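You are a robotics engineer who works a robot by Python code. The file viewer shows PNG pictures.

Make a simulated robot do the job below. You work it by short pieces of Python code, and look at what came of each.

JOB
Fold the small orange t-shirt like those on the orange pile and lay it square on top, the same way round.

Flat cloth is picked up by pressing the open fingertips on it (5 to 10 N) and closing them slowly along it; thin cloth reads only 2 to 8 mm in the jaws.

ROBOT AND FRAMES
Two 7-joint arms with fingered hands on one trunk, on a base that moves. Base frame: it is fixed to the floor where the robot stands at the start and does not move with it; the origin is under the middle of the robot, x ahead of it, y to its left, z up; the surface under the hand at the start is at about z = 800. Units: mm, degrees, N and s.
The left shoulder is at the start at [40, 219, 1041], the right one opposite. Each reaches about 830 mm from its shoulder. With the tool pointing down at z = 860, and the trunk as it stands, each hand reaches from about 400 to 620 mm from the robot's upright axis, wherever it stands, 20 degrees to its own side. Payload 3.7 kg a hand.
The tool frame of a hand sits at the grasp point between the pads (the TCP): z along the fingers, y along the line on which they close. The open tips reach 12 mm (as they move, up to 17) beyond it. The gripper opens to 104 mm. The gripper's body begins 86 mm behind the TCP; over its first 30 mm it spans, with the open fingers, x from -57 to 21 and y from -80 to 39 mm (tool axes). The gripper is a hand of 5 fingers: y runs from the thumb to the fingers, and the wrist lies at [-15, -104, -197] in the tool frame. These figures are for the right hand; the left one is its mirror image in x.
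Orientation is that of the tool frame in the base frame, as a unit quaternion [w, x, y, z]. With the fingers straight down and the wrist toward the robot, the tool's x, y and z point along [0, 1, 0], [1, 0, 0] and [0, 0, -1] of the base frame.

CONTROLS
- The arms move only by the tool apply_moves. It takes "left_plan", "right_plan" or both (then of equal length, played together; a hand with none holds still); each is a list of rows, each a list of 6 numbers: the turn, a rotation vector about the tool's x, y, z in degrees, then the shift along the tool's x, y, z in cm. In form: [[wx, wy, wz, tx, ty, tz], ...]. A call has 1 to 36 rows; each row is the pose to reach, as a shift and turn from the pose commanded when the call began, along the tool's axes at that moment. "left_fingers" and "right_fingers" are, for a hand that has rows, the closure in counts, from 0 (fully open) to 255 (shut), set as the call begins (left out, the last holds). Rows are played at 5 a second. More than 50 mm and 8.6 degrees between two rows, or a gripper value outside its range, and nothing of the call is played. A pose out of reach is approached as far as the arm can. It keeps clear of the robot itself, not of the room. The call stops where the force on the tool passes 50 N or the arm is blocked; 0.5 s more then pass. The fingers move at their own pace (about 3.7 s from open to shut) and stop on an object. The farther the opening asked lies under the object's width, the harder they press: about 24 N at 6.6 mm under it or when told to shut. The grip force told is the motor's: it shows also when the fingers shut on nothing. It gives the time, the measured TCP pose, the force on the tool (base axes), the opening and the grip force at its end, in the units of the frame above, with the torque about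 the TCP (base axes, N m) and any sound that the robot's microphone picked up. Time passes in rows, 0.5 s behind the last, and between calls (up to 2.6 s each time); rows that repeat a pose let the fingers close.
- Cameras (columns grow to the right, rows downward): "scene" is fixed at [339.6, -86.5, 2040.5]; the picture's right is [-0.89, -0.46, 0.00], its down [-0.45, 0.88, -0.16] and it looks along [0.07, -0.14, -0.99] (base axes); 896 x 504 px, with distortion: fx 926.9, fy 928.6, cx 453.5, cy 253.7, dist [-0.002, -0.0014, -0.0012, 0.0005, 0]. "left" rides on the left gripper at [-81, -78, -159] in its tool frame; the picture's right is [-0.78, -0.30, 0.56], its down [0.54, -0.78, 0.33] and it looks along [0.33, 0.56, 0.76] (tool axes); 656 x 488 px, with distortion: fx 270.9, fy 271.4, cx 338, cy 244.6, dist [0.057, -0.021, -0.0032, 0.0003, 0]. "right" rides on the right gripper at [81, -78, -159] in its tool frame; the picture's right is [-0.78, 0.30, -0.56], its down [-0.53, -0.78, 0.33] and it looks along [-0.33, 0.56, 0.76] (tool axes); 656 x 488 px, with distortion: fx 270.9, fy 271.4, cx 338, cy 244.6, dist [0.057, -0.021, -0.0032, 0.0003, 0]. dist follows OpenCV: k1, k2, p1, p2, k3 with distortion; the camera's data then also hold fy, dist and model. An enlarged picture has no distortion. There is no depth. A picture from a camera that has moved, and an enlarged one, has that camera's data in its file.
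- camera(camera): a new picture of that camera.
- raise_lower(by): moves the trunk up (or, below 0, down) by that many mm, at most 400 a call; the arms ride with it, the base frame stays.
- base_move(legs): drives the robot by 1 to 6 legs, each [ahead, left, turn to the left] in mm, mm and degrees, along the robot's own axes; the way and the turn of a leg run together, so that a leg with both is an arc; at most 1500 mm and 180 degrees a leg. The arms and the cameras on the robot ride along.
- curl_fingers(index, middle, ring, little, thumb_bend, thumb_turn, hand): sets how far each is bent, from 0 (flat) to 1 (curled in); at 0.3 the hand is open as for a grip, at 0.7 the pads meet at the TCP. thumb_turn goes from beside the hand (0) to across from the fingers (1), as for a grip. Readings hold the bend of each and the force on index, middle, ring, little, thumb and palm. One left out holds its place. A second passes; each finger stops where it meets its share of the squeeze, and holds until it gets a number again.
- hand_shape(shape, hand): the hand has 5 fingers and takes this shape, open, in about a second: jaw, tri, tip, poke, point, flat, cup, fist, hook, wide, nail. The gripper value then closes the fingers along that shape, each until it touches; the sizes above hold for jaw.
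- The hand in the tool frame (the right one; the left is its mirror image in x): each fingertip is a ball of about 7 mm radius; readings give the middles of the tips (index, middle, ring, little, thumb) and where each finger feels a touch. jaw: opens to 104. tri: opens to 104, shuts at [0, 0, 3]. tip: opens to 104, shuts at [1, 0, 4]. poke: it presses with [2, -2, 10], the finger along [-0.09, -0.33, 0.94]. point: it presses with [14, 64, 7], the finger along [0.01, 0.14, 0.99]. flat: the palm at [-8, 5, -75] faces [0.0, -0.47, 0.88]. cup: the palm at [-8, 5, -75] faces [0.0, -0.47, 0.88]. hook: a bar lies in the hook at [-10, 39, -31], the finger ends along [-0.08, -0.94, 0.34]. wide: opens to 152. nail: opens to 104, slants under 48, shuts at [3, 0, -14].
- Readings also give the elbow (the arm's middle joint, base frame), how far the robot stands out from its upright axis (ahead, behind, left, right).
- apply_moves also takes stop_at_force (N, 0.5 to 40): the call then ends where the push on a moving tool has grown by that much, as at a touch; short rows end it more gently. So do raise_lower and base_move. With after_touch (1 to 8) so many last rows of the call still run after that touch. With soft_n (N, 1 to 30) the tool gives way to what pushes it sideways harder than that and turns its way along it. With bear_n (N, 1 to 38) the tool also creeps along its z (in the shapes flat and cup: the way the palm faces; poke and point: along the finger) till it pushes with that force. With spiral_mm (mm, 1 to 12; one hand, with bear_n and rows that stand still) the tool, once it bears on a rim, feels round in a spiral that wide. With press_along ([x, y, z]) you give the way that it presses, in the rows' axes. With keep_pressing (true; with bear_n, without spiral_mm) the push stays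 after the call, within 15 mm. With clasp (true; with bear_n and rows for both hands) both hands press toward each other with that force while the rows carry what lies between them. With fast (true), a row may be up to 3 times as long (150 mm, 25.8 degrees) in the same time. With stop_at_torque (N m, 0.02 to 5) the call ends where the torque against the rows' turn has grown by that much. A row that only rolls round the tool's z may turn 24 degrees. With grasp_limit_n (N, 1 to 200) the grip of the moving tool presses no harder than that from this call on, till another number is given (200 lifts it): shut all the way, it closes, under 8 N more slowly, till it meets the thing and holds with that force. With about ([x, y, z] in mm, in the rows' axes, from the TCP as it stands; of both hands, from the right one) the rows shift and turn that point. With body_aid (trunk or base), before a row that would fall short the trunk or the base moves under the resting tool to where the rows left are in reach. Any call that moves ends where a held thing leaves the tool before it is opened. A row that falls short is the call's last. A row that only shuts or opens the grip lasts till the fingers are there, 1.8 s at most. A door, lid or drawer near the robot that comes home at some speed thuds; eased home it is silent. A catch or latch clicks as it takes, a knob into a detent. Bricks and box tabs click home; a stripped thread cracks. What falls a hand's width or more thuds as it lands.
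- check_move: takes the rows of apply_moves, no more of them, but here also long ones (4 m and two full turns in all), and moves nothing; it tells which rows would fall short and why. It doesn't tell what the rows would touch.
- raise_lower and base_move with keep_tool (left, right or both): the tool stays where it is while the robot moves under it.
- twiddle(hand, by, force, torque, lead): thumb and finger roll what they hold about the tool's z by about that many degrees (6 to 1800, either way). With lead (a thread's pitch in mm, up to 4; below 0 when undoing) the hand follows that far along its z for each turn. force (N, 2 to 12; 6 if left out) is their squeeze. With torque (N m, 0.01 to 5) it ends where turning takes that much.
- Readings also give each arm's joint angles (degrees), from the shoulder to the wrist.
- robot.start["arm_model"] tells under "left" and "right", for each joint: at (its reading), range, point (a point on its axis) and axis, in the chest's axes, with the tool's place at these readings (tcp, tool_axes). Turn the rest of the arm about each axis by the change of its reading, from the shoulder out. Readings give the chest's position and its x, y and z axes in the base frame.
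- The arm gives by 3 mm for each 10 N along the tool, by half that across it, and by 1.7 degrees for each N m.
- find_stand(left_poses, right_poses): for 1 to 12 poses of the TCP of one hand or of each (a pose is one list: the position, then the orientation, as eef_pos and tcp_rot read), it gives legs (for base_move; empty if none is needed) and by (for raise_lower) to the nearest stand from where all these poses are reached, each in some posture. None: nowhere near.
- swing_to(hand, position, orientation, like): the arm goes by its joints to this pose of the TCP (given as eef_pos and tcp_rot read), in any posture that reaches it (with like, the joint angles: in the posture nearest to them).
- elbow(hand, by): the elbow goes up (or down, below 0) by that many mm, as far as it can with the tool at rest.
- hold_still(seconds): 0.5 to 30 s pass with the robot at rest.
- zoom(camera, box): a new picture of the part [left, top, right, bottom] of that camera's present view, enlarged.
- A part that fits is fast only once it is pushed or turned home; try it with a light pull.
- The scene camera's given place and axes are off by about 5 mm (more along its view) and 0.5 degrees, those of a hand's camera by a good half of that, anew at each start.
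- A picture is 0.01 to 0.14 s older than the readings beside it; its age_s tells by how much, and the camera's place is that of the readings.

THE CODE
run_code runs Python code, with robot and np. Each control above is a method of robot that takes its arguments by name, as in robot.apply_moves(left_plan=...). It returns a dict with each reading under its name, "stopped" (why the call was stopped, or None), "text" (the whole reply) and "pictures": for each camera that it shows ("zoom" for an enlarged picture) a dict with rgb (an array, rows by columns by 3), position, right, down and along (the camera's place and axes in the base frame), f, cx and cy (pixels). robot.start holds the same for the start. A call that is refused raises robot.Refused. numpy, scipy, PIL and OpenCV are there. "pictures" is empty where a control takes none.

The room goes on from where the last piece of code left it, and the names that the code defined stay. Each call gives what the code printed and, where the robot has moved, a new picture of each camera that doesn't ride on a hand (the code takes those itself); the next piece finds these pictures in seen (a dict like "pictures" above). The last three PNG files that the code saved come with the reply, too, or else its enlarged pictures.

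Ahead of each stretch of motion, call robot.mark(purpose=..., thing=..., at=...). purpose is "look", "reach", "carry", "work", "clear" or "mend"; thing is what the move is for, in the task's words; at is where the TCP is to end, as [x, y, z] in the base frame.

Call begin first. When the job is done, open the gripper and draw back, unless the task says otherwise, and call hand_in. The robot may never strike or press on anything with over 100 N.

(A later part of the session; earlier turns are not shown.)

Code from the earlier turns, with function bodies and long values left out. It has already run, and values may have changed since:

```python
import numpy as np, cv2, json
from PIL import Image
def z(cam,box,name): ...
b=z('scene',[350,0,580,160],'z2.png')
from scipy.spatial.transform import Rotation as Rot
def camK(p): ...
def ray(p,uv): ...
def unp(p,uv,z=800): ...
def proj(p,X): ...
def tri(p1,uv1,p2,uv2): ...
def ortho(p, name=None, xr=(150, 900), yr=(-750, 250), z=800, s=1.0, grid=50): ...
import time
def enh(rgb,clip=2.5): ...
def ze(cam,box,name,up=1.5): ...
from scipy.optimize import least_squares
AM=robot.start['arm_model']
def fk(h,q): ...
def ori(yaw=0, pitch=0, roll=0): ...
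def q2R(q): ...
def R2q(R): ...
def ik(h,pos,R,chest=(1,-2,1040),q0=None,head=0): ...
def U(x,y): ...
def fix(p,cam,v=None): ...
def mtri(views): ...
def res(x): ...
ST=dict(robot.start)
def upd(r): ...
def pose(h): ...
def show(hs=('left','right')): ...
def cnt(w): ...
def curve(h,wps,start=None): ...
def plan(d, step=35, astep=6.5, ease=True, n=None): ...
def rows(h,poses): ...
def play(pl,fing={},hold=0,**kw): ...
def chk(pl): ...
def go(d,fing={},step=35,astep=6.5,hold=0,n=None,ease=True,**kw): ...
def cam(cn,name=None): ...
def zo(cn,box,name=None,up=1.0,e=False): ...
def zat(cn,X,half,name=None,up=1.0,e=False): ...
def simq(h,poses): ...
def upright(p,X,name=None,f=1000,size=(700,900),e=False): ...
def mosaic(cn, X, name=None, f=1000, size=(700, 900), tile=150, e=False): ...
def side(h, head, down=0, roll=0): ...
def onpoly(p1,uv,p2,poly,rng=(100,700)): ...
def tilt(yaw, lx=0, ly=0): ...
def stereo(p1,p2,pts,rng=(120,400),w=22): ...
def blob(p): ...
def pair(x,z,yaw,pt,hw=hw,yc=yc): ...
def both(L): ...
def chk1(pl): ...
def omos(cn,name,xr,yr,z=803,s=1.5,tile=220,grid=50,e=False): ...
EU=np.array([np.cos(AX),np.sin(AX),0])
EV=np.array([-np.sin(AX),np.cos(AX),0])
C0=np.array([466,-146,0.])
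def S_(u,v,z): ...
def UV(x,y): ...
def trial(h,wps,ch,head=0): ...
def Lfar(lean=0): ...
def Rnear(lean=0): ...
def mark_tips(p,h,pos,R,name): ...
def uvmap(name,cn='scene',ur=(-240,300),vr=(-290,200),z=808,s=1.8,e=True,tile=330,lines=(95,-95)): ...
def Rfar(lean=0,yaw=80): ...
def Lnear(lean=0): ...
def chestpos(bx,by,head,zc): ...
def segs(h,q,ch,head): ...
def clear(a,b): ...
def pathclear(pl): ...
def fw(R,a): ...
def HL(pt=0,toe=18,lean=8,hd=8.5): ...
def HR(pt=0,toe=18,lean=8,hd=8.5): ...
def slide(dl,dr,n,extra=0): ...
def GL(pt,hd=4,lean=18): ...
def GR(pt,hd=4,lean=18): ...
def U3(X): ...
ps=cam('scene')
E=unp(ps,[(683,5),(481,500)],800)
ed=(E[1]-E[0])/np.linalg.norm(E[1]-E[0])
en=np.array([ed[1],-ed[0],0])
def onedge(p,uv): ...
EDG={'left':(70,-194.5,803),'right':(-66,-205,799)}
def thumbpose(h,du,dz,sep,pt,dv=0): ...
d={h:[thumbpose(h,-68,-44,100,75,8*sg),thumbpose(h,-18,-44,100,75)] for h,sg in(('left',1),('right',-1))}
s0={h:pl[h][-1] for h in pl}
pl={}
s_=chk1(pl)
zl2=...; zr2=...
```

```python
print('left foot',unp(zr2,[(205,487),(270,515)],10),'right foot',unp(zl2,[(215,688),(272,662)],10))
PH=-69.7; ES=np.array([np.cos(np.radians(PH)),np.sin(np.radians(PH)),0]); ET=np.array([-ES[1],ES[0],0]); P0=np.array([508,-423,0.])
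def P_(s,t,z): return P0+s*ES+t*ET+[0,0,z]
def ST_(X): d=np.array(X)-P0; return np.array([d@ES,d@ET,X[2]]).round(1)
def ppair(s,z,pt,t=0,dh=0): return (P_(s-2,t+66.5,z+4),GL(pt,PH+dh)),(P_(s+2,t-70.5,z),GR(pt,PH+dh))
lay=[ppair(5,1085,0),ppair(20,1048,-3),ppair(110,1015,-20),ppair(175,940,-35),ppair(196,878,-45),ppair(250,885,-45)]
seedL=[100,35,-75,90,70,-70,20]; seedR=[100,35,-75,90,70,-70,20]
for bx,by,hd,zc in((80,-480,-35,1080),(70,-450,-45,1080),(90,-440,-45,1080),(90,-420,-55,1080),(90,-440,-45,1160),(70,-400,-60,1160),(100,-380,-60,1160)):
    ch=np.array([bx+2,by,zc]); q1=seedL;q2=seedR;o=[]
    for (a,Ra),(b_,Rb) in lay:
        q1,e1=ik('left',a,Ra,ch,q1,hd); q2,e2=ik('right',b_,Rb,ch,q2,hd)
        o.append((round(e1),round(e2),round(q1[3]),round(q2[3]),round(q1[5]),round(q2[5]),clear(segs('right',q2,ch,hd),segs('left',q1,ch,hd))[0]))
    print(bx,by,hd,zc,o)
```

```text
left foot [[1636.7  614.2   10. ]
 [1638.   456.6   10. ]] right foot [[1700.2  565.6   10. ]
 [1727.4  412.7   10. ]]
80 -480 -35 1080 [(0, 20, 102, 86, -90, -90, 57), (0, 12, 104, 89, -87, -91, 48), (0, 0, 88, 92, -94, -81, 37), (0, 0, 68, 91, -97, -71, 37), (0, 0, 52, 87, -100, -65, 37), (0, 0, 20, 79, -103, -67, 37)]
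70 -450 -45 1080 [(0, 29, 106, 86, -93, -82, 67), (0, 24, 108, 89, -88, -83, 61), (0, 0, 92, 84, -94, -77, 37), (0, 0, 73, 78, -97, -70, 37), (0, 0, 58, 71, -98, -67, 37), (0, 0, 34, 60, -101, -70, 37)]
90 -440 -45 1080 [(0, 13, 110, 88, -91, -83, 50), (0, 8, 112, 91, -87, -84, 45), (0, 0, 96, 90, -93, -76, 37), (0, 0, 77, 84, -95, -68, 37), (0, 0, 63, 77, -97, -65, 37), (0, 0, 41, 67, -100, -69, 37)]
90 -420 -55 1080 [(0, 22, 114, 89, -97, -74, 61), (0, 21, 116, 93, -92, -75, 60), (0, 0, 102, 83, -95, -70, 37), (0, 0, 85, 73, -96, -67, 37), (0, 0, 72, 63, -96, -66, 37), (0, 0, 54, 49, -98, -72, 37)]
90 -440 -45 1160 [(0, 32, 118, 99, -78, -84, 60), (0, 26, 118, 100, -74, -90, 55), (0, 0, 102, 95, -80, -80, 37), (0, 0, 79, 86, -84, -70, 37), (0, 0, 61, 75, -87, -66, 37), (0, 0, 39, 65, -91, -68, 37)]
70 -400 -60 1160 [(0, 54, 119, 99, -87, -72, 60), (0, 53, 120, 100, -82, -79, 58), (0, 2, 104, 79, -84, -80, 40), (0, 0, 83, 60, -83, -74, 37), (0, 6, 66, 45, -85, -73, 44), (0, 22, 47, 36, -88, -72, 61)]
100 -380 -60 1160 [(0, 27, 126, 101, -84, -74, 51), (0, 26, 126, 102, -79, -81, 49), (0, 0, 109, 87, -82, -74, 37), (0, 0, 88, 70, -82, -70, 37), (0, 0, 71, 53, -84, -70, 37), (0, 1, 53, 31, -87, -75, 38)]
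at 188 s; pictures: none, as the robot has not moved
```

```python
lay=[ppair(5,1085,-8),ppair(20,1048,-12),ppair(110,1015,-25),ppair(175,940,-36),ppair(196,878,-45),ppair(245,885,-45)]
res_=[]
for bx in(80,110):
 for by in(-500,-460,-420):
  for hd in(-25,-35,-45):
   for zc in(1040,1080):
    ch=np.array([bx+2,by,zc]); q1=seedL;q2=seedR;E_=0;mg=99
    for (a,Ra),(b_,Rb) in lay:
        q1,e1=ik('left',a,Ra,ch,q1,hd); q2,e2=ik('right',b_,Rb,ch,q2,hd); E_=max(E_,e1,e2)
        lo,hi=np.array(AM['left']['range']).T
        mg=min(mg,min((q1-lo).min(),(hi-q1).min(),(q2-lo).min(),(hi-q2).min()))
    res_.append((round(E_),-round(mg),bx,by,hd,zc))
for r_ in sorted(res_)[:12]: print(r_)
```

```text
(0, -6, 110, -500, -25, 1040)
(0, -6, 110, -500, -25, 1080)
(0, -6, 110, -460, -35, 1040)
(0, -6, 110, -460, -35, 1080)
(0, -6, 110, -420, -45, 1040)
(0, -5, 110, -420, -45, 1080)
(0, -3, 80, -420, -45, 1040)
(0, -2, 80, -420, -45, 1080)
(0, -2, 110, -460, -45, 1040)
(2, -2, 110, -460, -45, 1080)
(3, -6, 110, -420, -35, 1080)
(3, -3, 80, -460, -35, 1080)
at 188 s; pictures: none, as the robot has not moved
```

```python
def hpair(mid,hd,pt):
    a=np.radians(hd); t=np.array([-np.sin(a),np.cos(a),0]); m=np.array(mid,float)
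    return (m+68.5*t+[0,0,2],GL(pt,hd)),(m-68.5*t-[0,0,2],GR(pt,hd))
d=both([hpair(S_(-188,2,882),4,48),hpair(S_(-135,2,962),4,26),hpair(S_(-85,4,1025),0,8),hpair(S_(-80,8,1095),-14,0)])
pl=plan(d,step=22,astep=5); s_=chk1(pl); print(len(pl['left']),s_); pathclear(pl)
if s_.startswith('every'):
    robot.mark(purpose='carry',thing='folded orange t-shirt to the orange pile',at=P_(198,-70,878).round().tolist())
    play(pl); show()
    pl_=cam('left','l.png'); pr=cam('right','r.png')
```

```text
16 every row is in reach
clear [37, 37, 37, 37, 37, 37, 37, 37, 38, 38, 38, 37, 37, 36, 37, 37]
elbow z [865, 845] last q [array([ 94.,  19., -53.,  66.,  77., -86.,  26.]), array([  87.,   20.,  -48.,   96.,   48., -113.,   81.])]
t 192.8 stopped None chest [-175.0, -229.2, 1080.6] base [-177.1, -230.5, 9.3]
left [403.1, -81.6, 1096.0] [0.099, 0.776, 0.61, -0.125] F [-0.8, -0.4, 0.4] w 0.0 gf 23.8 ff [0.1, 0.1, 0.1, 0.0, 0.1, 0.0] q [94.2, 21.2, -54.8, 67.7, 79.3, -84.4, 27.6]
right [370.0, -216.8, 1093.1] [-0.097, 0.777, 0.61, 0.124] F [-0.1, 0.3, -0.1] w 0.0 gf 24.0 ff [0.1, 0.1, 0.0, 0.0, 0.0, 0.1] q [87.4, 19.3, -47.1, 96.0, 48.2, -113.6, 80.6]
at 193 s; pictures: scene, l.png, r.png
```

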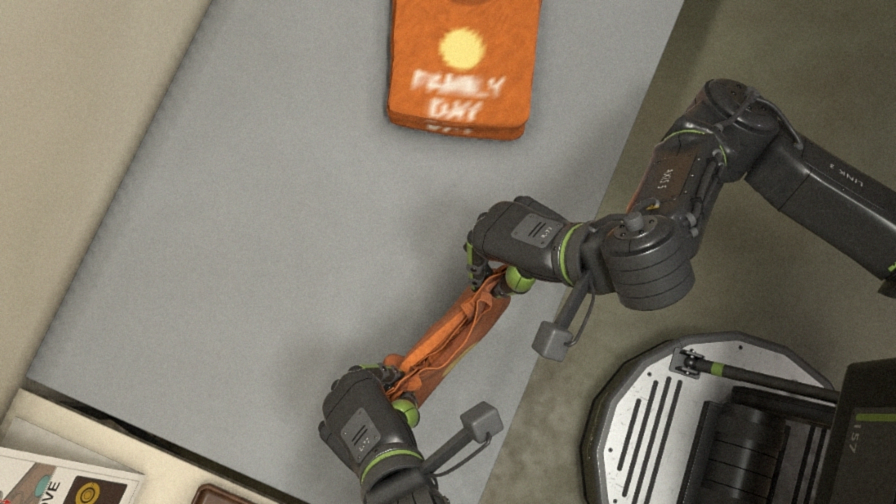

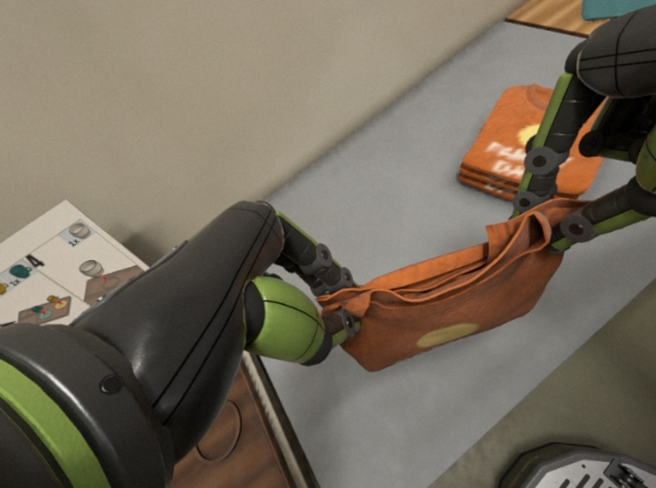

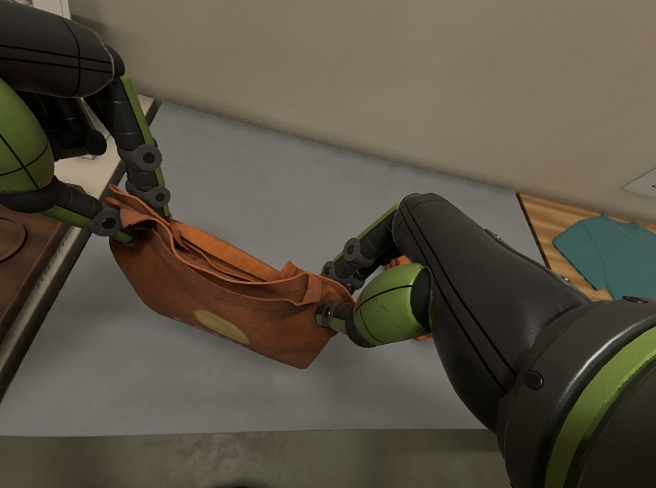

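```python
def leg_to(x,y,hd):
    bx,by,h0=ST['robot x, y, heading']; th=np.radians(hd-h0); m=np.radians((hd+h0)/2)
    k=1 if abs(th)<1e-3 else (th/2)/np.sin(th/2)
    dx,dy=x-bx,y-by
    return [round(float(k*(np.cos(m)*dx+np.sin(m)*dy)),1),round(float(k*(-np.sin(m)*dx+np.cos(m)*dy)),1),round(float(hd-h0),1)]
lg=leg_to(-42,-277,-14); print(lg)
upd(robot.base_move(legs=[lg])); show()
b0=np.array(ST['robot x, y, heading']); b1=np.array([110,-460,-35.])
q1=np.array(ST['left_joint angles']); q2=np.array(ST['right_joint angles'])
for f in np.linspace(0,1,6):
    bb=b0+(b1-b0)*f; ch=np.array([bb[0]+2,bb[1],1080])
    q1,e1=ik('left',*pose('left'),ch,q1,bb[2]); q2,e2=ik('right',*pose('right'),ch,q2,bb[2])
    print(round(e1),round(e2),q1.round(),q2.round(),clear(segs('right',q2,ch,bb[2]),segs('left',q1,ch,bb[2])))
```

```text
[137.8, -41.2, -23.3]
t 195.4 stopped None chest [-38.5, -275.9, 1080.5] base [-41.6, -278.4, -13.3]
left [551.4, -361.8, 1096.1] [0.07, 0.882, 0.443, -0.146] F [-0.8, -0.3, -0.3] w 0.0 gf 24.0 ff [0.0, 0.0, 0.0, 0.0, 0.0, 0.1] q [94.2, 20.9, -54.7, 67.1, 79.7, -84.7, 27.0]
right [469.7, -473.4, 1093.2] [-0.071, 0.881, 0.446, 0.139] F [0.0, 0.2, 0.0] w 0.0 gf 23.5 ff [0.1, 0.0, 0.0, 0.0, 0.0, 0.0] q [87.4, 19.2, -47.1, 96.0, 48.2, -113.6, 80.6]
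0 0 [ 94.  21. -55.  66.  80. -85.  27.] [  88.   20.  -48.   96.   49. -113.   81.] (41, 4, 4)
0 0 [ 91.  35. -52.  84.  82. -88.  34.] [  91.   14.  -53.   98.   53. -113.   89.] (41, 4, 4)
0 0 [ 88.  48. -48.  98.  87. -91.  39.] [  95.    7.  -57.   99.   57. -113.   96.] (41, 4, 4)
0 0 [ 85.  62. -43. 109.  93. -92.  43.] [  98.    0.  -60.  100.   60. -113.  102.] (41, 4, 4)
0 0 [ 84.  79. -39. 118. 102. -90.  43.] [ 102.   -7.  -61.  101.   63. -113.  108.] (41, 4, 4)
0 0 [ 87.  98. -41. 124. 113. -87.  39.] [ 105.  -15.  -61.  101.   66. -113.  114.] (41, 4, 4)
at 195 s; pictures: scene
```

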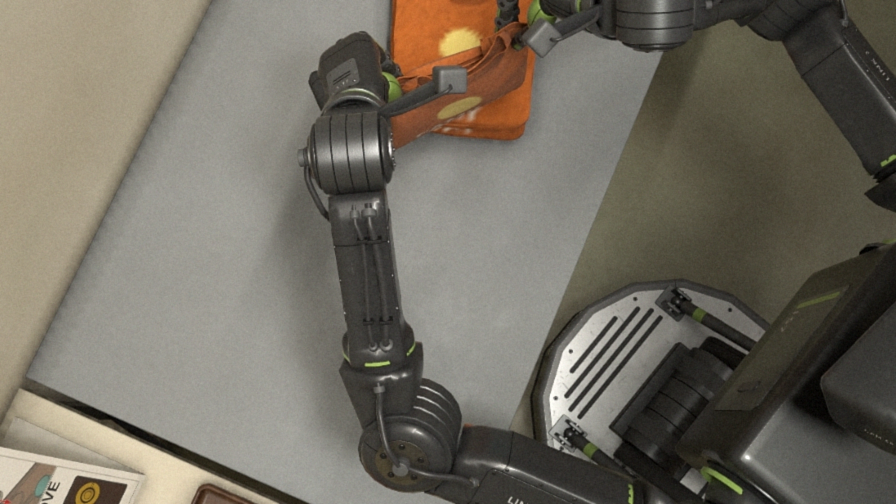

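```python
for hdn,pt in((-69.7,-5),(-58,-5),(-50,-3)):
    d=both([hpair(P_(5,-2,1088),hdn,pt)]); pl=plan(d,step=20,astep=4); print(hdn,len(pl['left']),chk1(pl)); pathclear(pl)
    q1=simq('left',pl['left'])[-1][0]; q2=simq('right',pl['right'])[-1][0]
    for f in np.linspace(0,1,4):
        bb=b0+(b1-b0)*f; ch=np.array([bb[0]+2,bb[1],1080])
        q1,e1=ik('left',*pl['left'][-1],ch,q1,bb[2]); q2,e2=ik('right',*pl['right'][-1],ch,q2,bb[2])
        print('  ',round(e1),round(e2),q1.round(),q2.round(),clear(segs('right',q2,ch,bb[2]),segs('left',q1,ch,bb[2])))
```

```text
-69.7 10 left hand would fall short: row 8, 9, 10 (row 8: joint 4 at its end (1 is at the shoulder); short by 5.0 mm and 3.0 degrees; the last pose is in reach with the trunk moved by 150.0 mm; with body_aid the robot looks for a place from which the rows are in reach)
clear [40, 38, 35, 34, 33, 33, 34, 29, 24, 22]
elbow z [1116, 1089] last q [array([106.,  -5., -53.,   7.,  90., -93., -30.]), array([ 112.,   19.,  -81.,   93.,   75., -113.,  129.])]
   22 0 [106.  -5. -53.   7.  90. -93. -30.] [ 112.   18.  -81.   92.   75. -113.  129.] (21, 4, 4)
   52 0 [ 110.    4.  -57.    4.   92. -105.  -33.] [ 116.    5.  -81.   93.   82. -113.  138.] (58, 4, 1)
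   123 0 [ 116.   17. -131.    7.  162. -113.  -37.] [ 120.   -9.  -78.   92.   87. -113.  146.] (47, 4, 0)
   0 0 [ 147.   80. -114.  107.  126.  -86.    6.] [ 127.  -21.  -74.   90.   94. -111.  151.] (37, 4, 4)
-58 8 every row is in reach
clear [40, 39, 37, 37, 36, 36, 37, 37]
elbow z [1116, 1088] last q [array([103.,   1., -54.,  22.,  87., -91., -13.]), array([ 103.,   22.,  -70.,   95.,   67., -113.,  114.])]
   0 0 [103.   1. -54.  22.  87. -91. -13.] [ 104.   22.  -70.   95.   67. -113.  114.] (37, 4, 4)
   0 0 [ 91.  32. -49.  72.  91. -96.  11.] [ 108.    9.  -73.   97.   73. -113.  124.] (37, 4, 4)
   0 0 [ 85.  55. -42.  96. 100. -99.  21.] [ 113.   -4.  -72.   97.   79. -113.  133.] (37, 4, 4)
   0 0 [ 82.  83. -39. 113. 116. -95.  23.] [ 118.  -18.  -69.   95.   84. -113.  140.] (37, 4, 4)
-50 6 every row is in reach
clear [40, 39, 38, 38, 37, 37]
elbow z [1115, 1087] last q [array([ 97.,  11., -54.,  46.,  85., -87.,   5.]), array([  97.,   23.,  -63.,   97.,   60., -113.,  102.])]
   0 0 [ 97.  11. -54.  46.  85. -88.   5.] [  98.   23.  -63.   96.   60. -113.  102.] (37, 4, 4)
   0 0 [ 90.  36. -49.  81.  89. -93.  21.] [ 103.   11.  -67.   99.   67. -113.  114.] (37, 4, 4)
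   0 0 [ 84.  60. -42. 103.  99. -95.  30.] [ 108.   -2.  -69.  100.   72. -113.  123.] (37, 4, 4)
   0 0 [ 85.  89. -41. 118. 115. -90.  29.] [ 113.  -16.  -67.   99.   77. -113.  131.] (37, 4, 4)
at 198 s; pictures: scene
```

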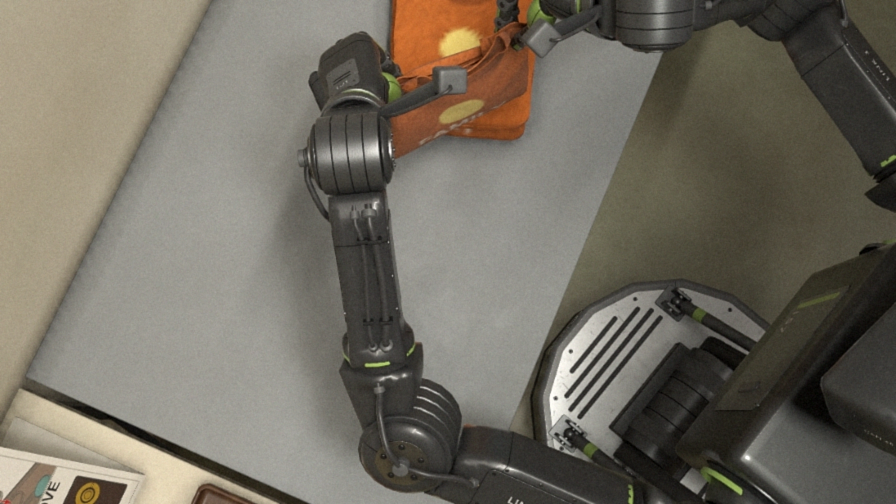

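```python
def ikm(h,pos,R,chest,q0,head,m=10):
    Rc=Rot.from_euler('z',head,degrees=True).as_matrix(); P=Rc.T@(np.array(pos,float)-np.array(chest)); Rl=Rc.T@R
    lo,hi=np.array(AM[h]['range']).T; lo=lo+m; hi=hi-m; lo[3]=25
    q0=np.clip(np.array(q0,float),lo+.1,hi-.1)
    def f(q):
        p,r,_=fk(h,q); return np.r_[p-P,Rot.from_matrix(r@Rl.T).as_rotvec()*300,(q-q0)*0.01]
    s=least_squares(f,q0,bounds=(lo,hi),max_nfev=25); return s.x,np.linalg.norm(s.fun[:6])
lay=[ppair(12,1058,-10),ppair(110,1015,-25),ppair(196,878,-40),ppair(240,885,-40)]
qa=np.array(ST['left_joint angles']); qb=np.array(ST['right_joint angles']); res_=[]; t0=time.time()
for bx,by,hd in[(bx,by,hd) for bx in(70,115) for by,hd in((-500,-15),(-460,-20),(-460,-30),(-420,-25),(-420,-35),(-420,-45),(-380,-35),(-380,-45),(-380,-55),(-340,-50))]:
   for zc in(1080,1150):
    ch=np.array([bx+2,by,zc]); q1=qa;q2=qb;E_=[]
    for (a,Ra),(b_,Rb) in lay:
        q1,e1=ikm('left',a,Ra,ch,q1,hd,8); q2,e2=ikm('right',b_,Rb,ch,q2,hd,8); E_+= [round(e1),round(e2)]
    res_.append((max(E_),bx,by,hd,zc,E_))
for r_ in sorted(res_)[:14]: print(r_)
print(time.time()-t0)
```

```text
(0, 115, -460, -30, 1080, [0, 0, 0, 0, 0, 0, 0, 0])
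(0, 115, -420, -45, 1080, [0, 0, 0, 0, 0, 0, 0, 0])
(0, 115, -420, -35, 1080, [0, 0, 0, 0, 0, 0, 0, 0])
(0, 115, -420, -35, 1150, [0, 0, 0, 0, 0, 0, 0, 0])
(0, 115, -380, -45, 1080, [0, 0, 0, 0, 0, 0, 0, 0])
(0, 115, -380, -45, 1150, [0, 0, 0, 0, 0, 0, 0, 0])
(0, 115, -340, -50, 1080, [0, 0, 0, 0, 0, 0, 0, 0])
(0, 115, -340, -50, 1150, [0, 0, 0, 0, 0, 0, 0, 0])
(1, 115, -460, -30, 1150, [0, 1, 0, 0, 0, 0, 0, 0])
(3, 115, -380, -55, 1080, [0, 3, 0, 0, 0, 0, 0, 0])
(8, 70, -380, -45, 1080, [0, 0, 0, 0, 0, 0, 8, 0])
(9, 70, -380, -45, 1150, [0, 3, 0, 0, 0, 0, 9, 0])
(11, 115, -380, -35, 1080, [0, 0, 0, 0, 0, 0, 11, 0])
(13, 70, -340, -50, 1080, [0, 0, 0, 0, 0, 0, 13, 0])
10.624476909637451
at 198 s; pictures: none, as the robot has not moved
```

```python
b1=np.array([115,-385,-43.])
d=both([hpair(P_(8,-2,1078),-50,-9)]); pl=plan(d,step=20,astep=4); s_=chk1(pl); print(s_)
q1=simq('left',pl['left'])[-1][0]; q2=simq('right',pl['right'])[-1][0]; E_=0
for f in np.linspace(0,1,5):
    bb=b0+(b1-b0)*f; ch=np.array([bb[0]+2,bb[1],1080])
    q1,e1=ik('left',*pl['left'][-1],ch,q1,bb[2]); q2,e2=ik('right',*pl['right'][-1],ch,q2,bb[2]); E_=max(E_,e1,e2)
    print('  ',round(e1),round(e2),q1.round(),q2.round(),clear(segs('right',q2,ch,bb[2]),segs('left',q1,ch,bb[2])))
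if s_.startswith('every') and E_<1:
    play(pl); show()
    lg=leg_to(*b1); print(lg)
    r=upd(robot.base_move(legs=[lg],keep_tool='both')); show(); print(r['text'][:200])
    print(np.linalg.norm(pose('left')[0]-pose('right')[0]))
    pl_=cam('left','l.png'); pr=cam('right','r.png')
```

```text
every row is in reach
   0 0 [100.   5. -56.  33.  85. -91.   1.] [  95.   23.  -60.   94.   62. -113.  101.] (37, 4, 4)
   0 0 [ 93.  28. -53.  69.  87. -96.  20.] [  97.   14.  -61.   96.   65. -113.  106.] (37, 4, 4)
   0 0 [ 88.  45. -48.  90.  91. -98.  31.] [  99.    6.  -62.   97.   68. -113.  111.] (37, 4, 4)
   0 0 [ 85.  63. -43. 107.  99. -99.  39.] [ 100.   -2.  -62.  100.   71. -113.  115.] (37, 4, 4)
   0 0 [ 84.  83. -40. 120. 110. -96.  44.] [ 102.  -10.  -62.  102.   73. -113.  119.] (37, 4, 4)
t 199.6 stopped None chest [-38.7, -276.1, 1079.6] base [-41.5, -278.4, -13.3]
left [561.7, -387.5, 1080.0] [-0.019, 0.921, 0.349, -0.17] F [-0.7, 0.0, 0.1] w 0.0 gf 24.1 ff [0.0, 0.0, 0.0, 0.1, 0.0, 0.0] q [100.3, 5.8, -55.8, 35.1, 84.6, -91.1, 1.8]
right [456.4, -476.1, 1076.1] [-0.125, 0.929, 0.327, 0.121] F [-0.1, 0.4, 0.0] w 0.0 gf 23.7 ff [0.0, 0.1, 0.1, 0.0, 0.0, 0.0] q [92.9, 21.9, -56.1, 93.9, 59.4, -115.4, 99.6]
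[190.4, -20.4, -29.7]
t 204.6 stopped None chest [118.3, -379.9, 1081.2] base [115.2, -381.7, -42.3]
left [562.8, -379.0, 1079.3] [-0.017, 0.918, 0.356, -0.173] F [-0.6, 0.0, 0.3] w 0.0 gf 24.0 ff [0.0, 0.1, 0.0, 0.1, 0.0, 0.0] q [79.9, 82.2, -34.7, 120.3, 108.8, -96.9, 44.3]
right [459.0, -469.1, 1075.8] [-0.127, 0.928, 0.331, 0.118] F [-0.1, 0.5, -0.4] w 0.0 gf 24.0 ff [0.0, 0.0, 0.0, 0.0, 0.0, 0.1] q [99.8, -11.2, -59.6, 102.0, 70.7, -115.8, 117.9]
time: 204.6
left_eef_pos: [562.8, -379.0, 1079.3]
left_tcp_rot: [-0.017, 0.918, 0.356, -0.173]
left_contact_force: [-0.6, 0.0, 0.3]
left_moment: [0.0, -0.09, 0.04]
left_grip_width: 0.0
left_finger_for
137.4943635208367
at 205 s; pictures: scene, l.png, r.png
```

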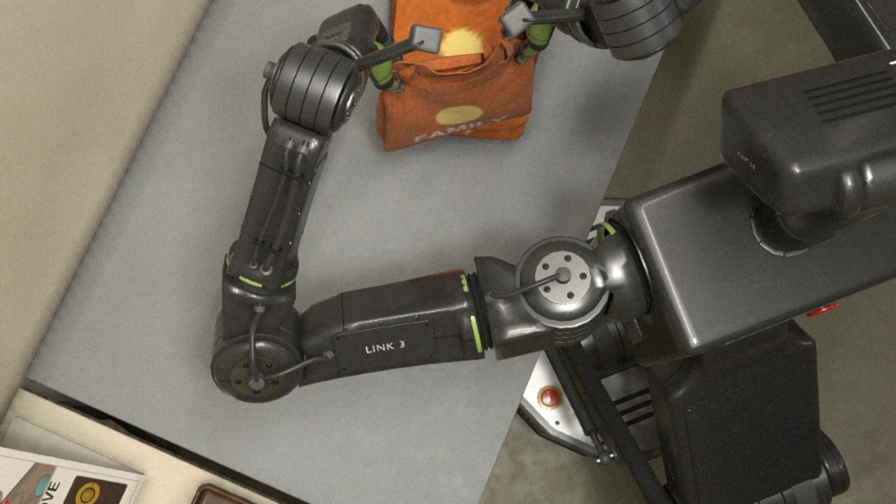

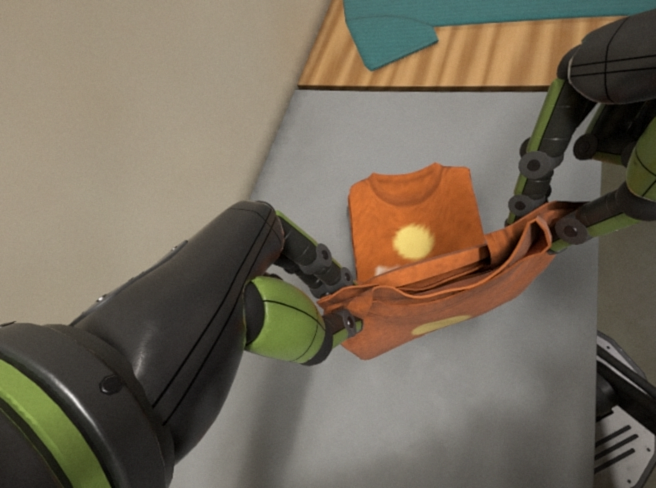

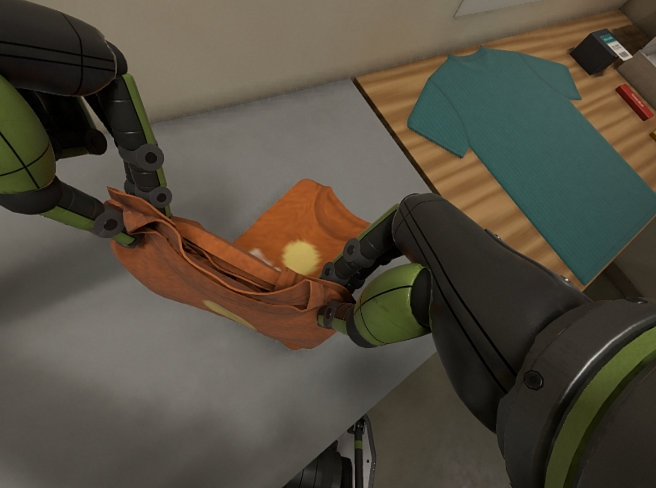

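```python
def pmap(p,name=None,z=850,sr=(-50,300),tr=(-150,150),s=2.4,e=True):
    T,Sg=np.meshgrid(np.arange(tr[1],tr[0],-1/s),np.arange(sr[1],sr[0],-1/s)); H,W=T.shape
    P=P0+np.outer(Sg.ravel(),ES)+np.outer(T.ravel(),ET)+[0,0,z]; uv=proj(p,P).astype(np.float32)
    im=cv2.remap(p['rgb'],uv[:,0].reshape(H,W),uv[:,1].reshape(H,W),cv2.INTER_CUBIC)
    if e: im=enh(im,1.5)
    ov=im.copy(); gs=range(int(np.ceil(sr[0]/50)*50),sr[1],50); gt=range(int(np.ceil(tr[0]/50)*50),tr[1],50)
    for u in gs: r=int(round((sr[1]-u)*s)); cv2.line(ov,(0,r),(W,r),(0,255,255),1)
    for v in gt: c_=int(round((tr[1]-v)*s)); cv2.line(ov,(c_,0),(c_,H),(0,255,255),1)
    im=cv2.addWeighted(im,0.75,ov,0.25,0)
    for u in gs: cv2.putText(im,str(u),(2,int(round((sr[1]-u)*s))-2),0,0.42,(255,255,0),1)
    for v in gt: cv2.putText(im,str(v),(int(round((tr[1]-v)*s))+2,12),0,0.42,(255,255,0),1)
    if name: Image.fromarray(im).save(name)
    return im
zl2=zo('left',[300,140,580,370],'z1.png',1.5); zr2=zo('right',[160,160,420,370],'z2.png',1.5); zs=zo('scene',[340,0,580,165],None)
Image.fromarray(np.hstack([pmap(zl2,s=1.8),pmap(zr2,s=1.8),pmap(fix(b,'scene'),s=1.8)])).save('o1.png')
```

```text
at 206 s; pictures: z1.png, z2.png, o1.png
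```

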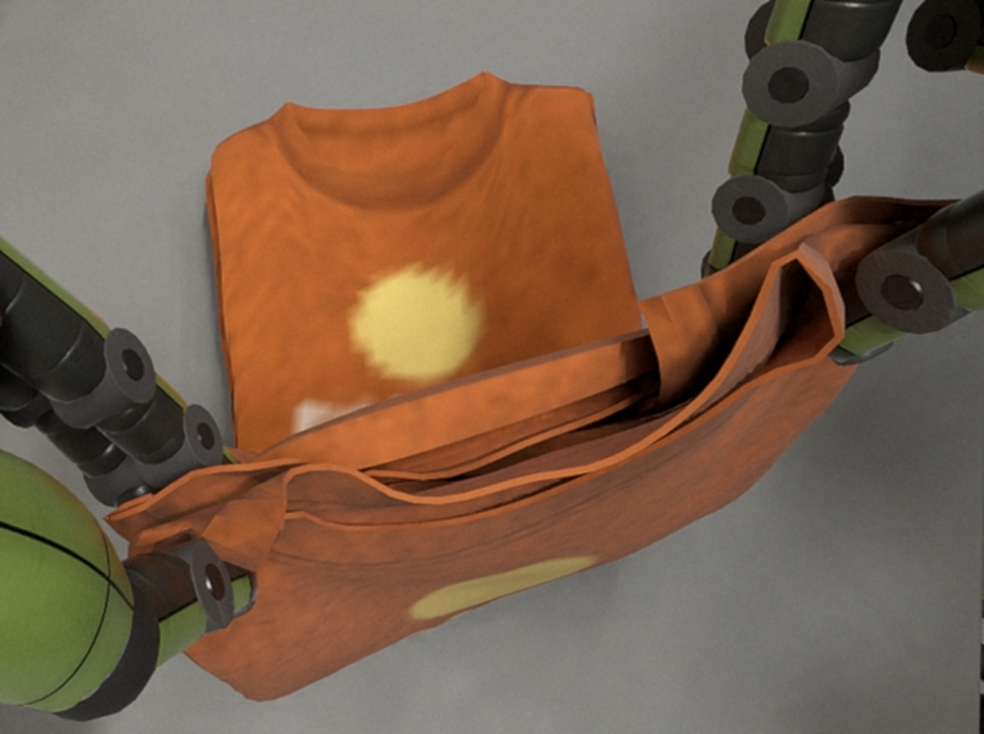

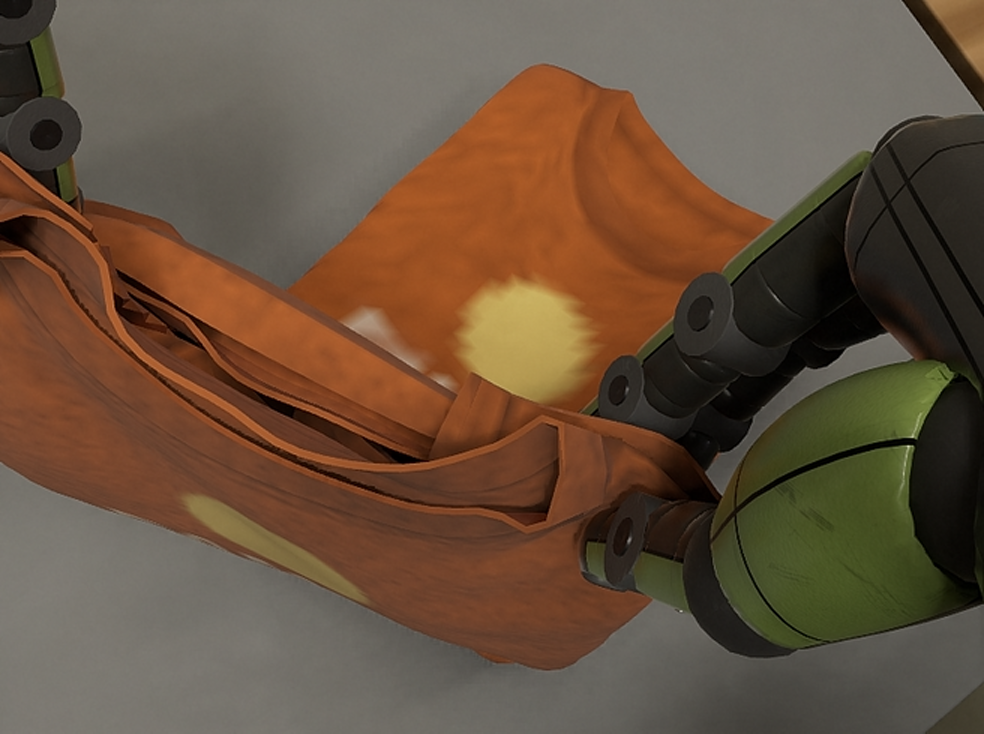

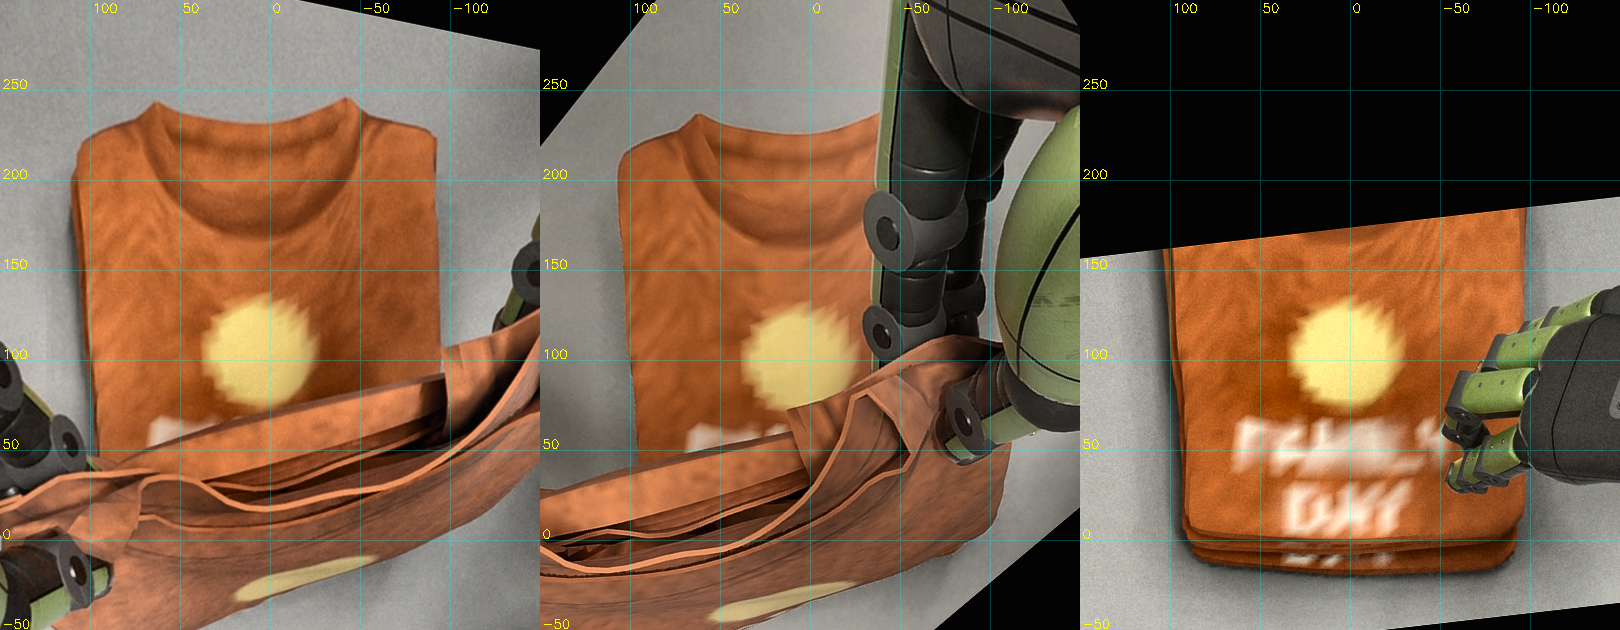

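```python
PH=-68.2; ES=np.array([np.cos(np.radians(PH)),np.sin(np.radians(PH)),0]); ET=np.array([-ES[1],ES[0],0]); P0=np.array([507.7,-423.3,0.])
TH=3.5  # hand frames sit this much left of the scene camera's
def ppair(s,z,pt,t=0,dh=0): return (P_(s,t+TH+66.7,z+2),GL(pt,PH+dh)),(P_(s,t+TH-70.3,z-2),GR(pt,PH+dh))
d=both([ppair(12,1062,-11)]); pl=plan(d,step=10,astep=3); s_=chk1(pl); print(len(pl['left']),s_); pathclear(pl)
if s_.startswith('every'):
    play(pl,hold=3); show()
    zs=zo('scene',[350,40,570,170],'z1.png',1.3,True)
    zl2=zo('left',[300,140,580,370],'z2.png',1.3); zr2=zo('right',[100,160,400,400],'z3.png',1.3)
```

```text
8 every row is in reach
clear [37, 36, 35, 35, 35, 36, 37, 37]
elbow z [1073, 1159] last q [array([  78.,   72.,  -38.,  110.,  109., -100.,   26.]), array([ 110.,  -12.,  -69.,  101.,   82., -113.,  143.])]
t 208.7 stopped None chest [118.3, -380.1, 1081.5] base [115.2, -381.7, -42.3]
left [577.3, -409.6, 1064.4] [-0.064, 0.962, 0.202, -0.171] F [-0.6, 0.7, 0.2] w 0.0 gf 24.2 ff [0.0, 0.0, 0.0, 0.1, 0.1, 0.0] q [78.3, 71.5, -37.5, 110.3, 109.3, -100.0, 26.3]
right [449.9, -460.2, 1059.8] [-0.122, 0.968, 0.171, 0.135] F [0.0, 0.0, 0.0] w 0.0 gf 24.7 ff [0.0, 0.0, 0.0, 0.0, 0.0, 0.0] q [112.0, -11.4, -70.6, 100.5, 84.3, -110.7, 143.3]
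at 209 s; pictures: scene, z1.png, z2.png, z3.png
```

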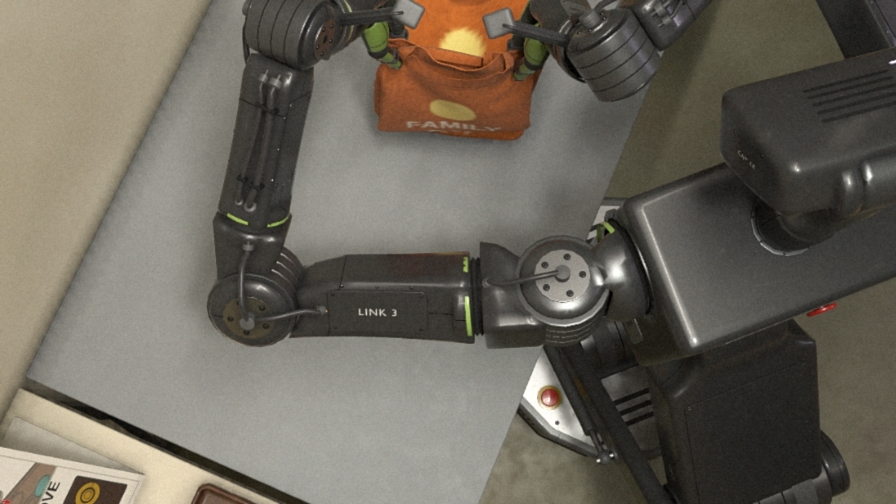

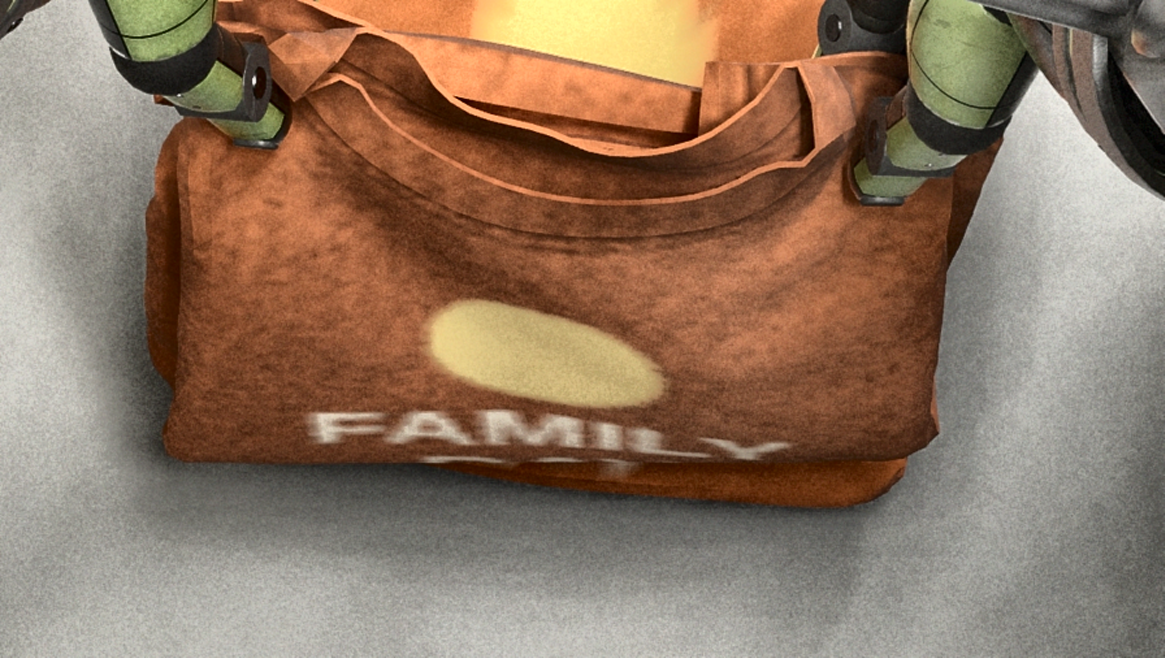

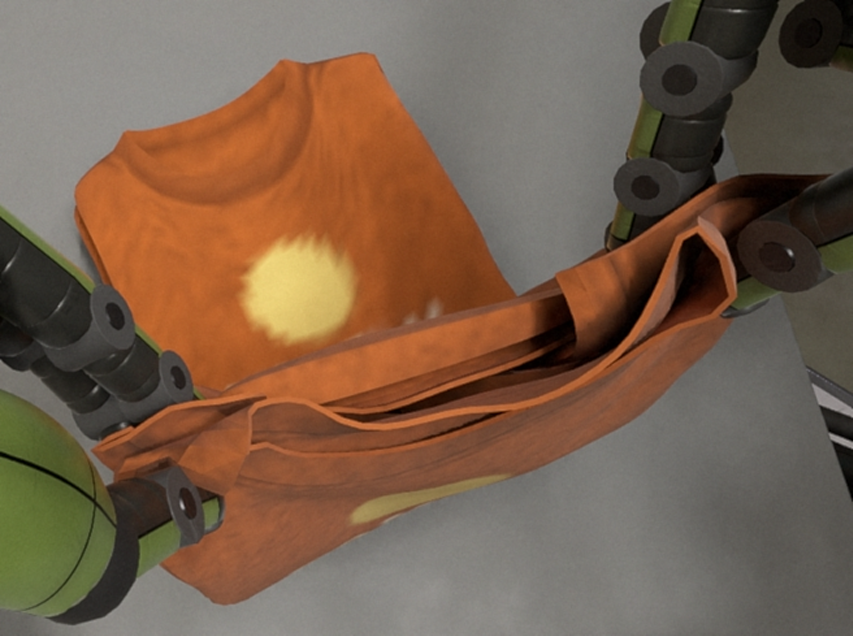

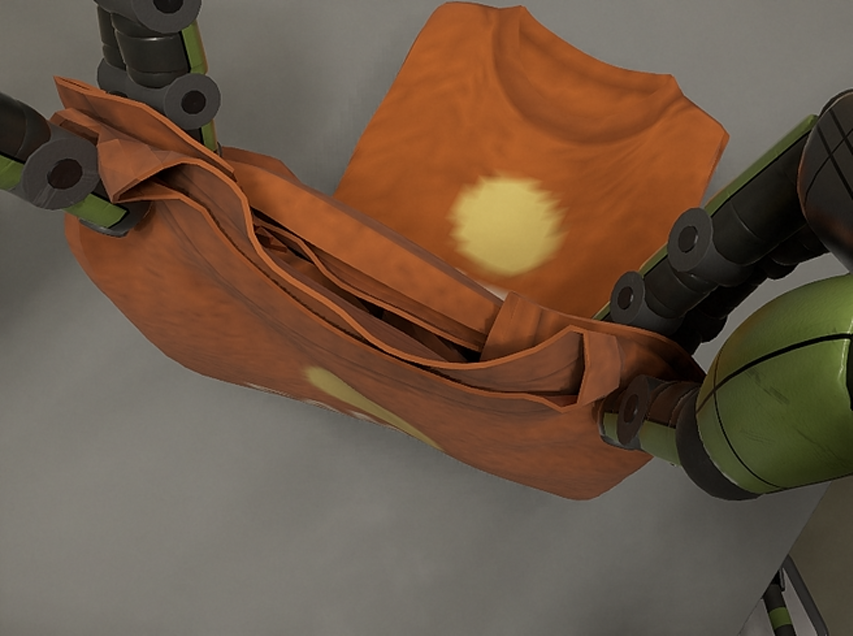

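```python
for zz in(860,872): print(zz,[ST_(X) for X in unp(zs,[(165,440),(178,460),(540,461),(905,457),(938,432)],zz)])
zs2=zo('scene',[350,40,570,170],'z1.png',1.3,True)
print('sun',[ST_(mtri([(zs,(547,354)),(zl2,(430,500)),(zr2,(372,407))])[0])])
print(ST_(pose('left')[0]),ST_(pose('right')[0]))
```

```text
860 [array([-18.6, 101.2, 860. ]), array([-23.7,  97.3, 860. ]), array([-15.7,   3.5, 860. ]), array([ -6.3, -90.9, 860. ]), array([  1.2, -99. , 860. ])]
872 [array([-22.2,  99.9, 872. ]), array([-27.3,  96. , 872. ]), array([-19.3,   3.2, 872. ]), array([-10. , -90.3, 872. ]), array([ -2.6, -98.3, 872. ])]
sun [array([-22. ,   3.8, 967.3])]
[  13.1   69.7 1064.4] [  12.8  -67.4 1059.8]
at 209 s; pictures: z1.png
```

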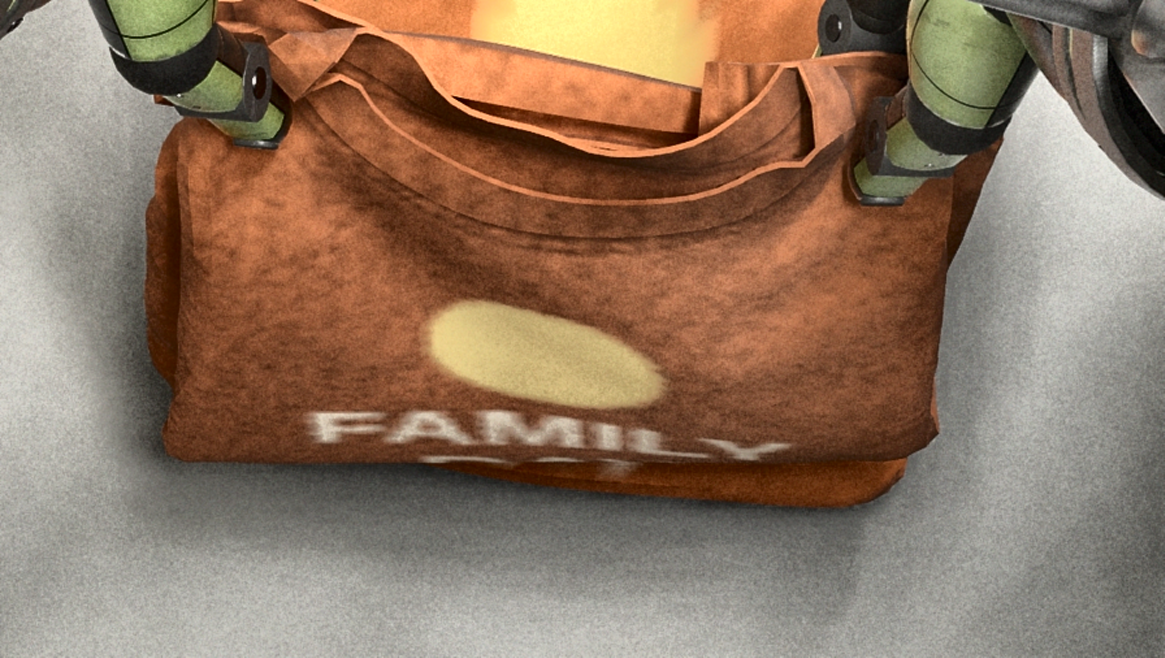

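```python
d=both([ppair(14,1042,-12),ppair(42,1030,-16),ppair(99,1007,-25),ppair(146,965,-33),ppair(172,920,-39),ppair(181,890,-42)])
pl=plan(d,step=17,astep=3); s_=chk1(pl); print(len(pl['left']),s_); pathclear(pl)
if s_.startswith('every'):
    play(pl,hold=1); show()
    zs=zo('scene',[350,0,590,165],'z1.png',1.2,False)
    Image.fromarray(np.hstack([pmap(zs,z=865,sr=(-50,200)),pmap(fix(b,'scene'),z=850,sr=(-50,200))])).save('o1.png')
    pl_=cam('left'); pr=cam('right'); Image.fromarray(np.hstack([pl_['rgb'],pr['rgb']])).save('l.png')
```

```text
17 every row is in reach
clear [37, 37, 37, 37, 37, 37, 37, 37, 37, 37, 37, 37, 37, 37, 37, 37, 37]
elbow z [1037, 1039] last q [array([  79.,   31.,  -63.,   61.,   86., -106.,   15.]), array([ 81.,  12., -76.,  86.,  82., -87., 109.])]
t 213.1 stopped None chest [118.6, -382.3, 1086.1] base [115.2, -381.7, -42.3]
left [639.6, -566.4, 891.6] [-0.321, 0.895, 0.228, -0.211] F [0.4, 1.1, 0.7] w 0.0 gf 24.2 ff [0.0, 0.1, 0.1, 0.0, 0.1, 0.0] q [81.0, 32.2, -68.4, 61.4, 89.8, -103.8, 14.8]
right [512.8, -615.6, 887.8] [-0.374, 0.917, 0.119, 0.078] F [0.0, 0.1, 0.3] w 0.0 gf 24.0 ff [0.0, 0.0, 0.1, 0.0, 0.0, 0.0] q [88.9, 12.8, -86.9, 86.5, 89.6, -78.0, 111.0]
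at 214 s; pictures: scene, z1.png, o1.png, l.png
```

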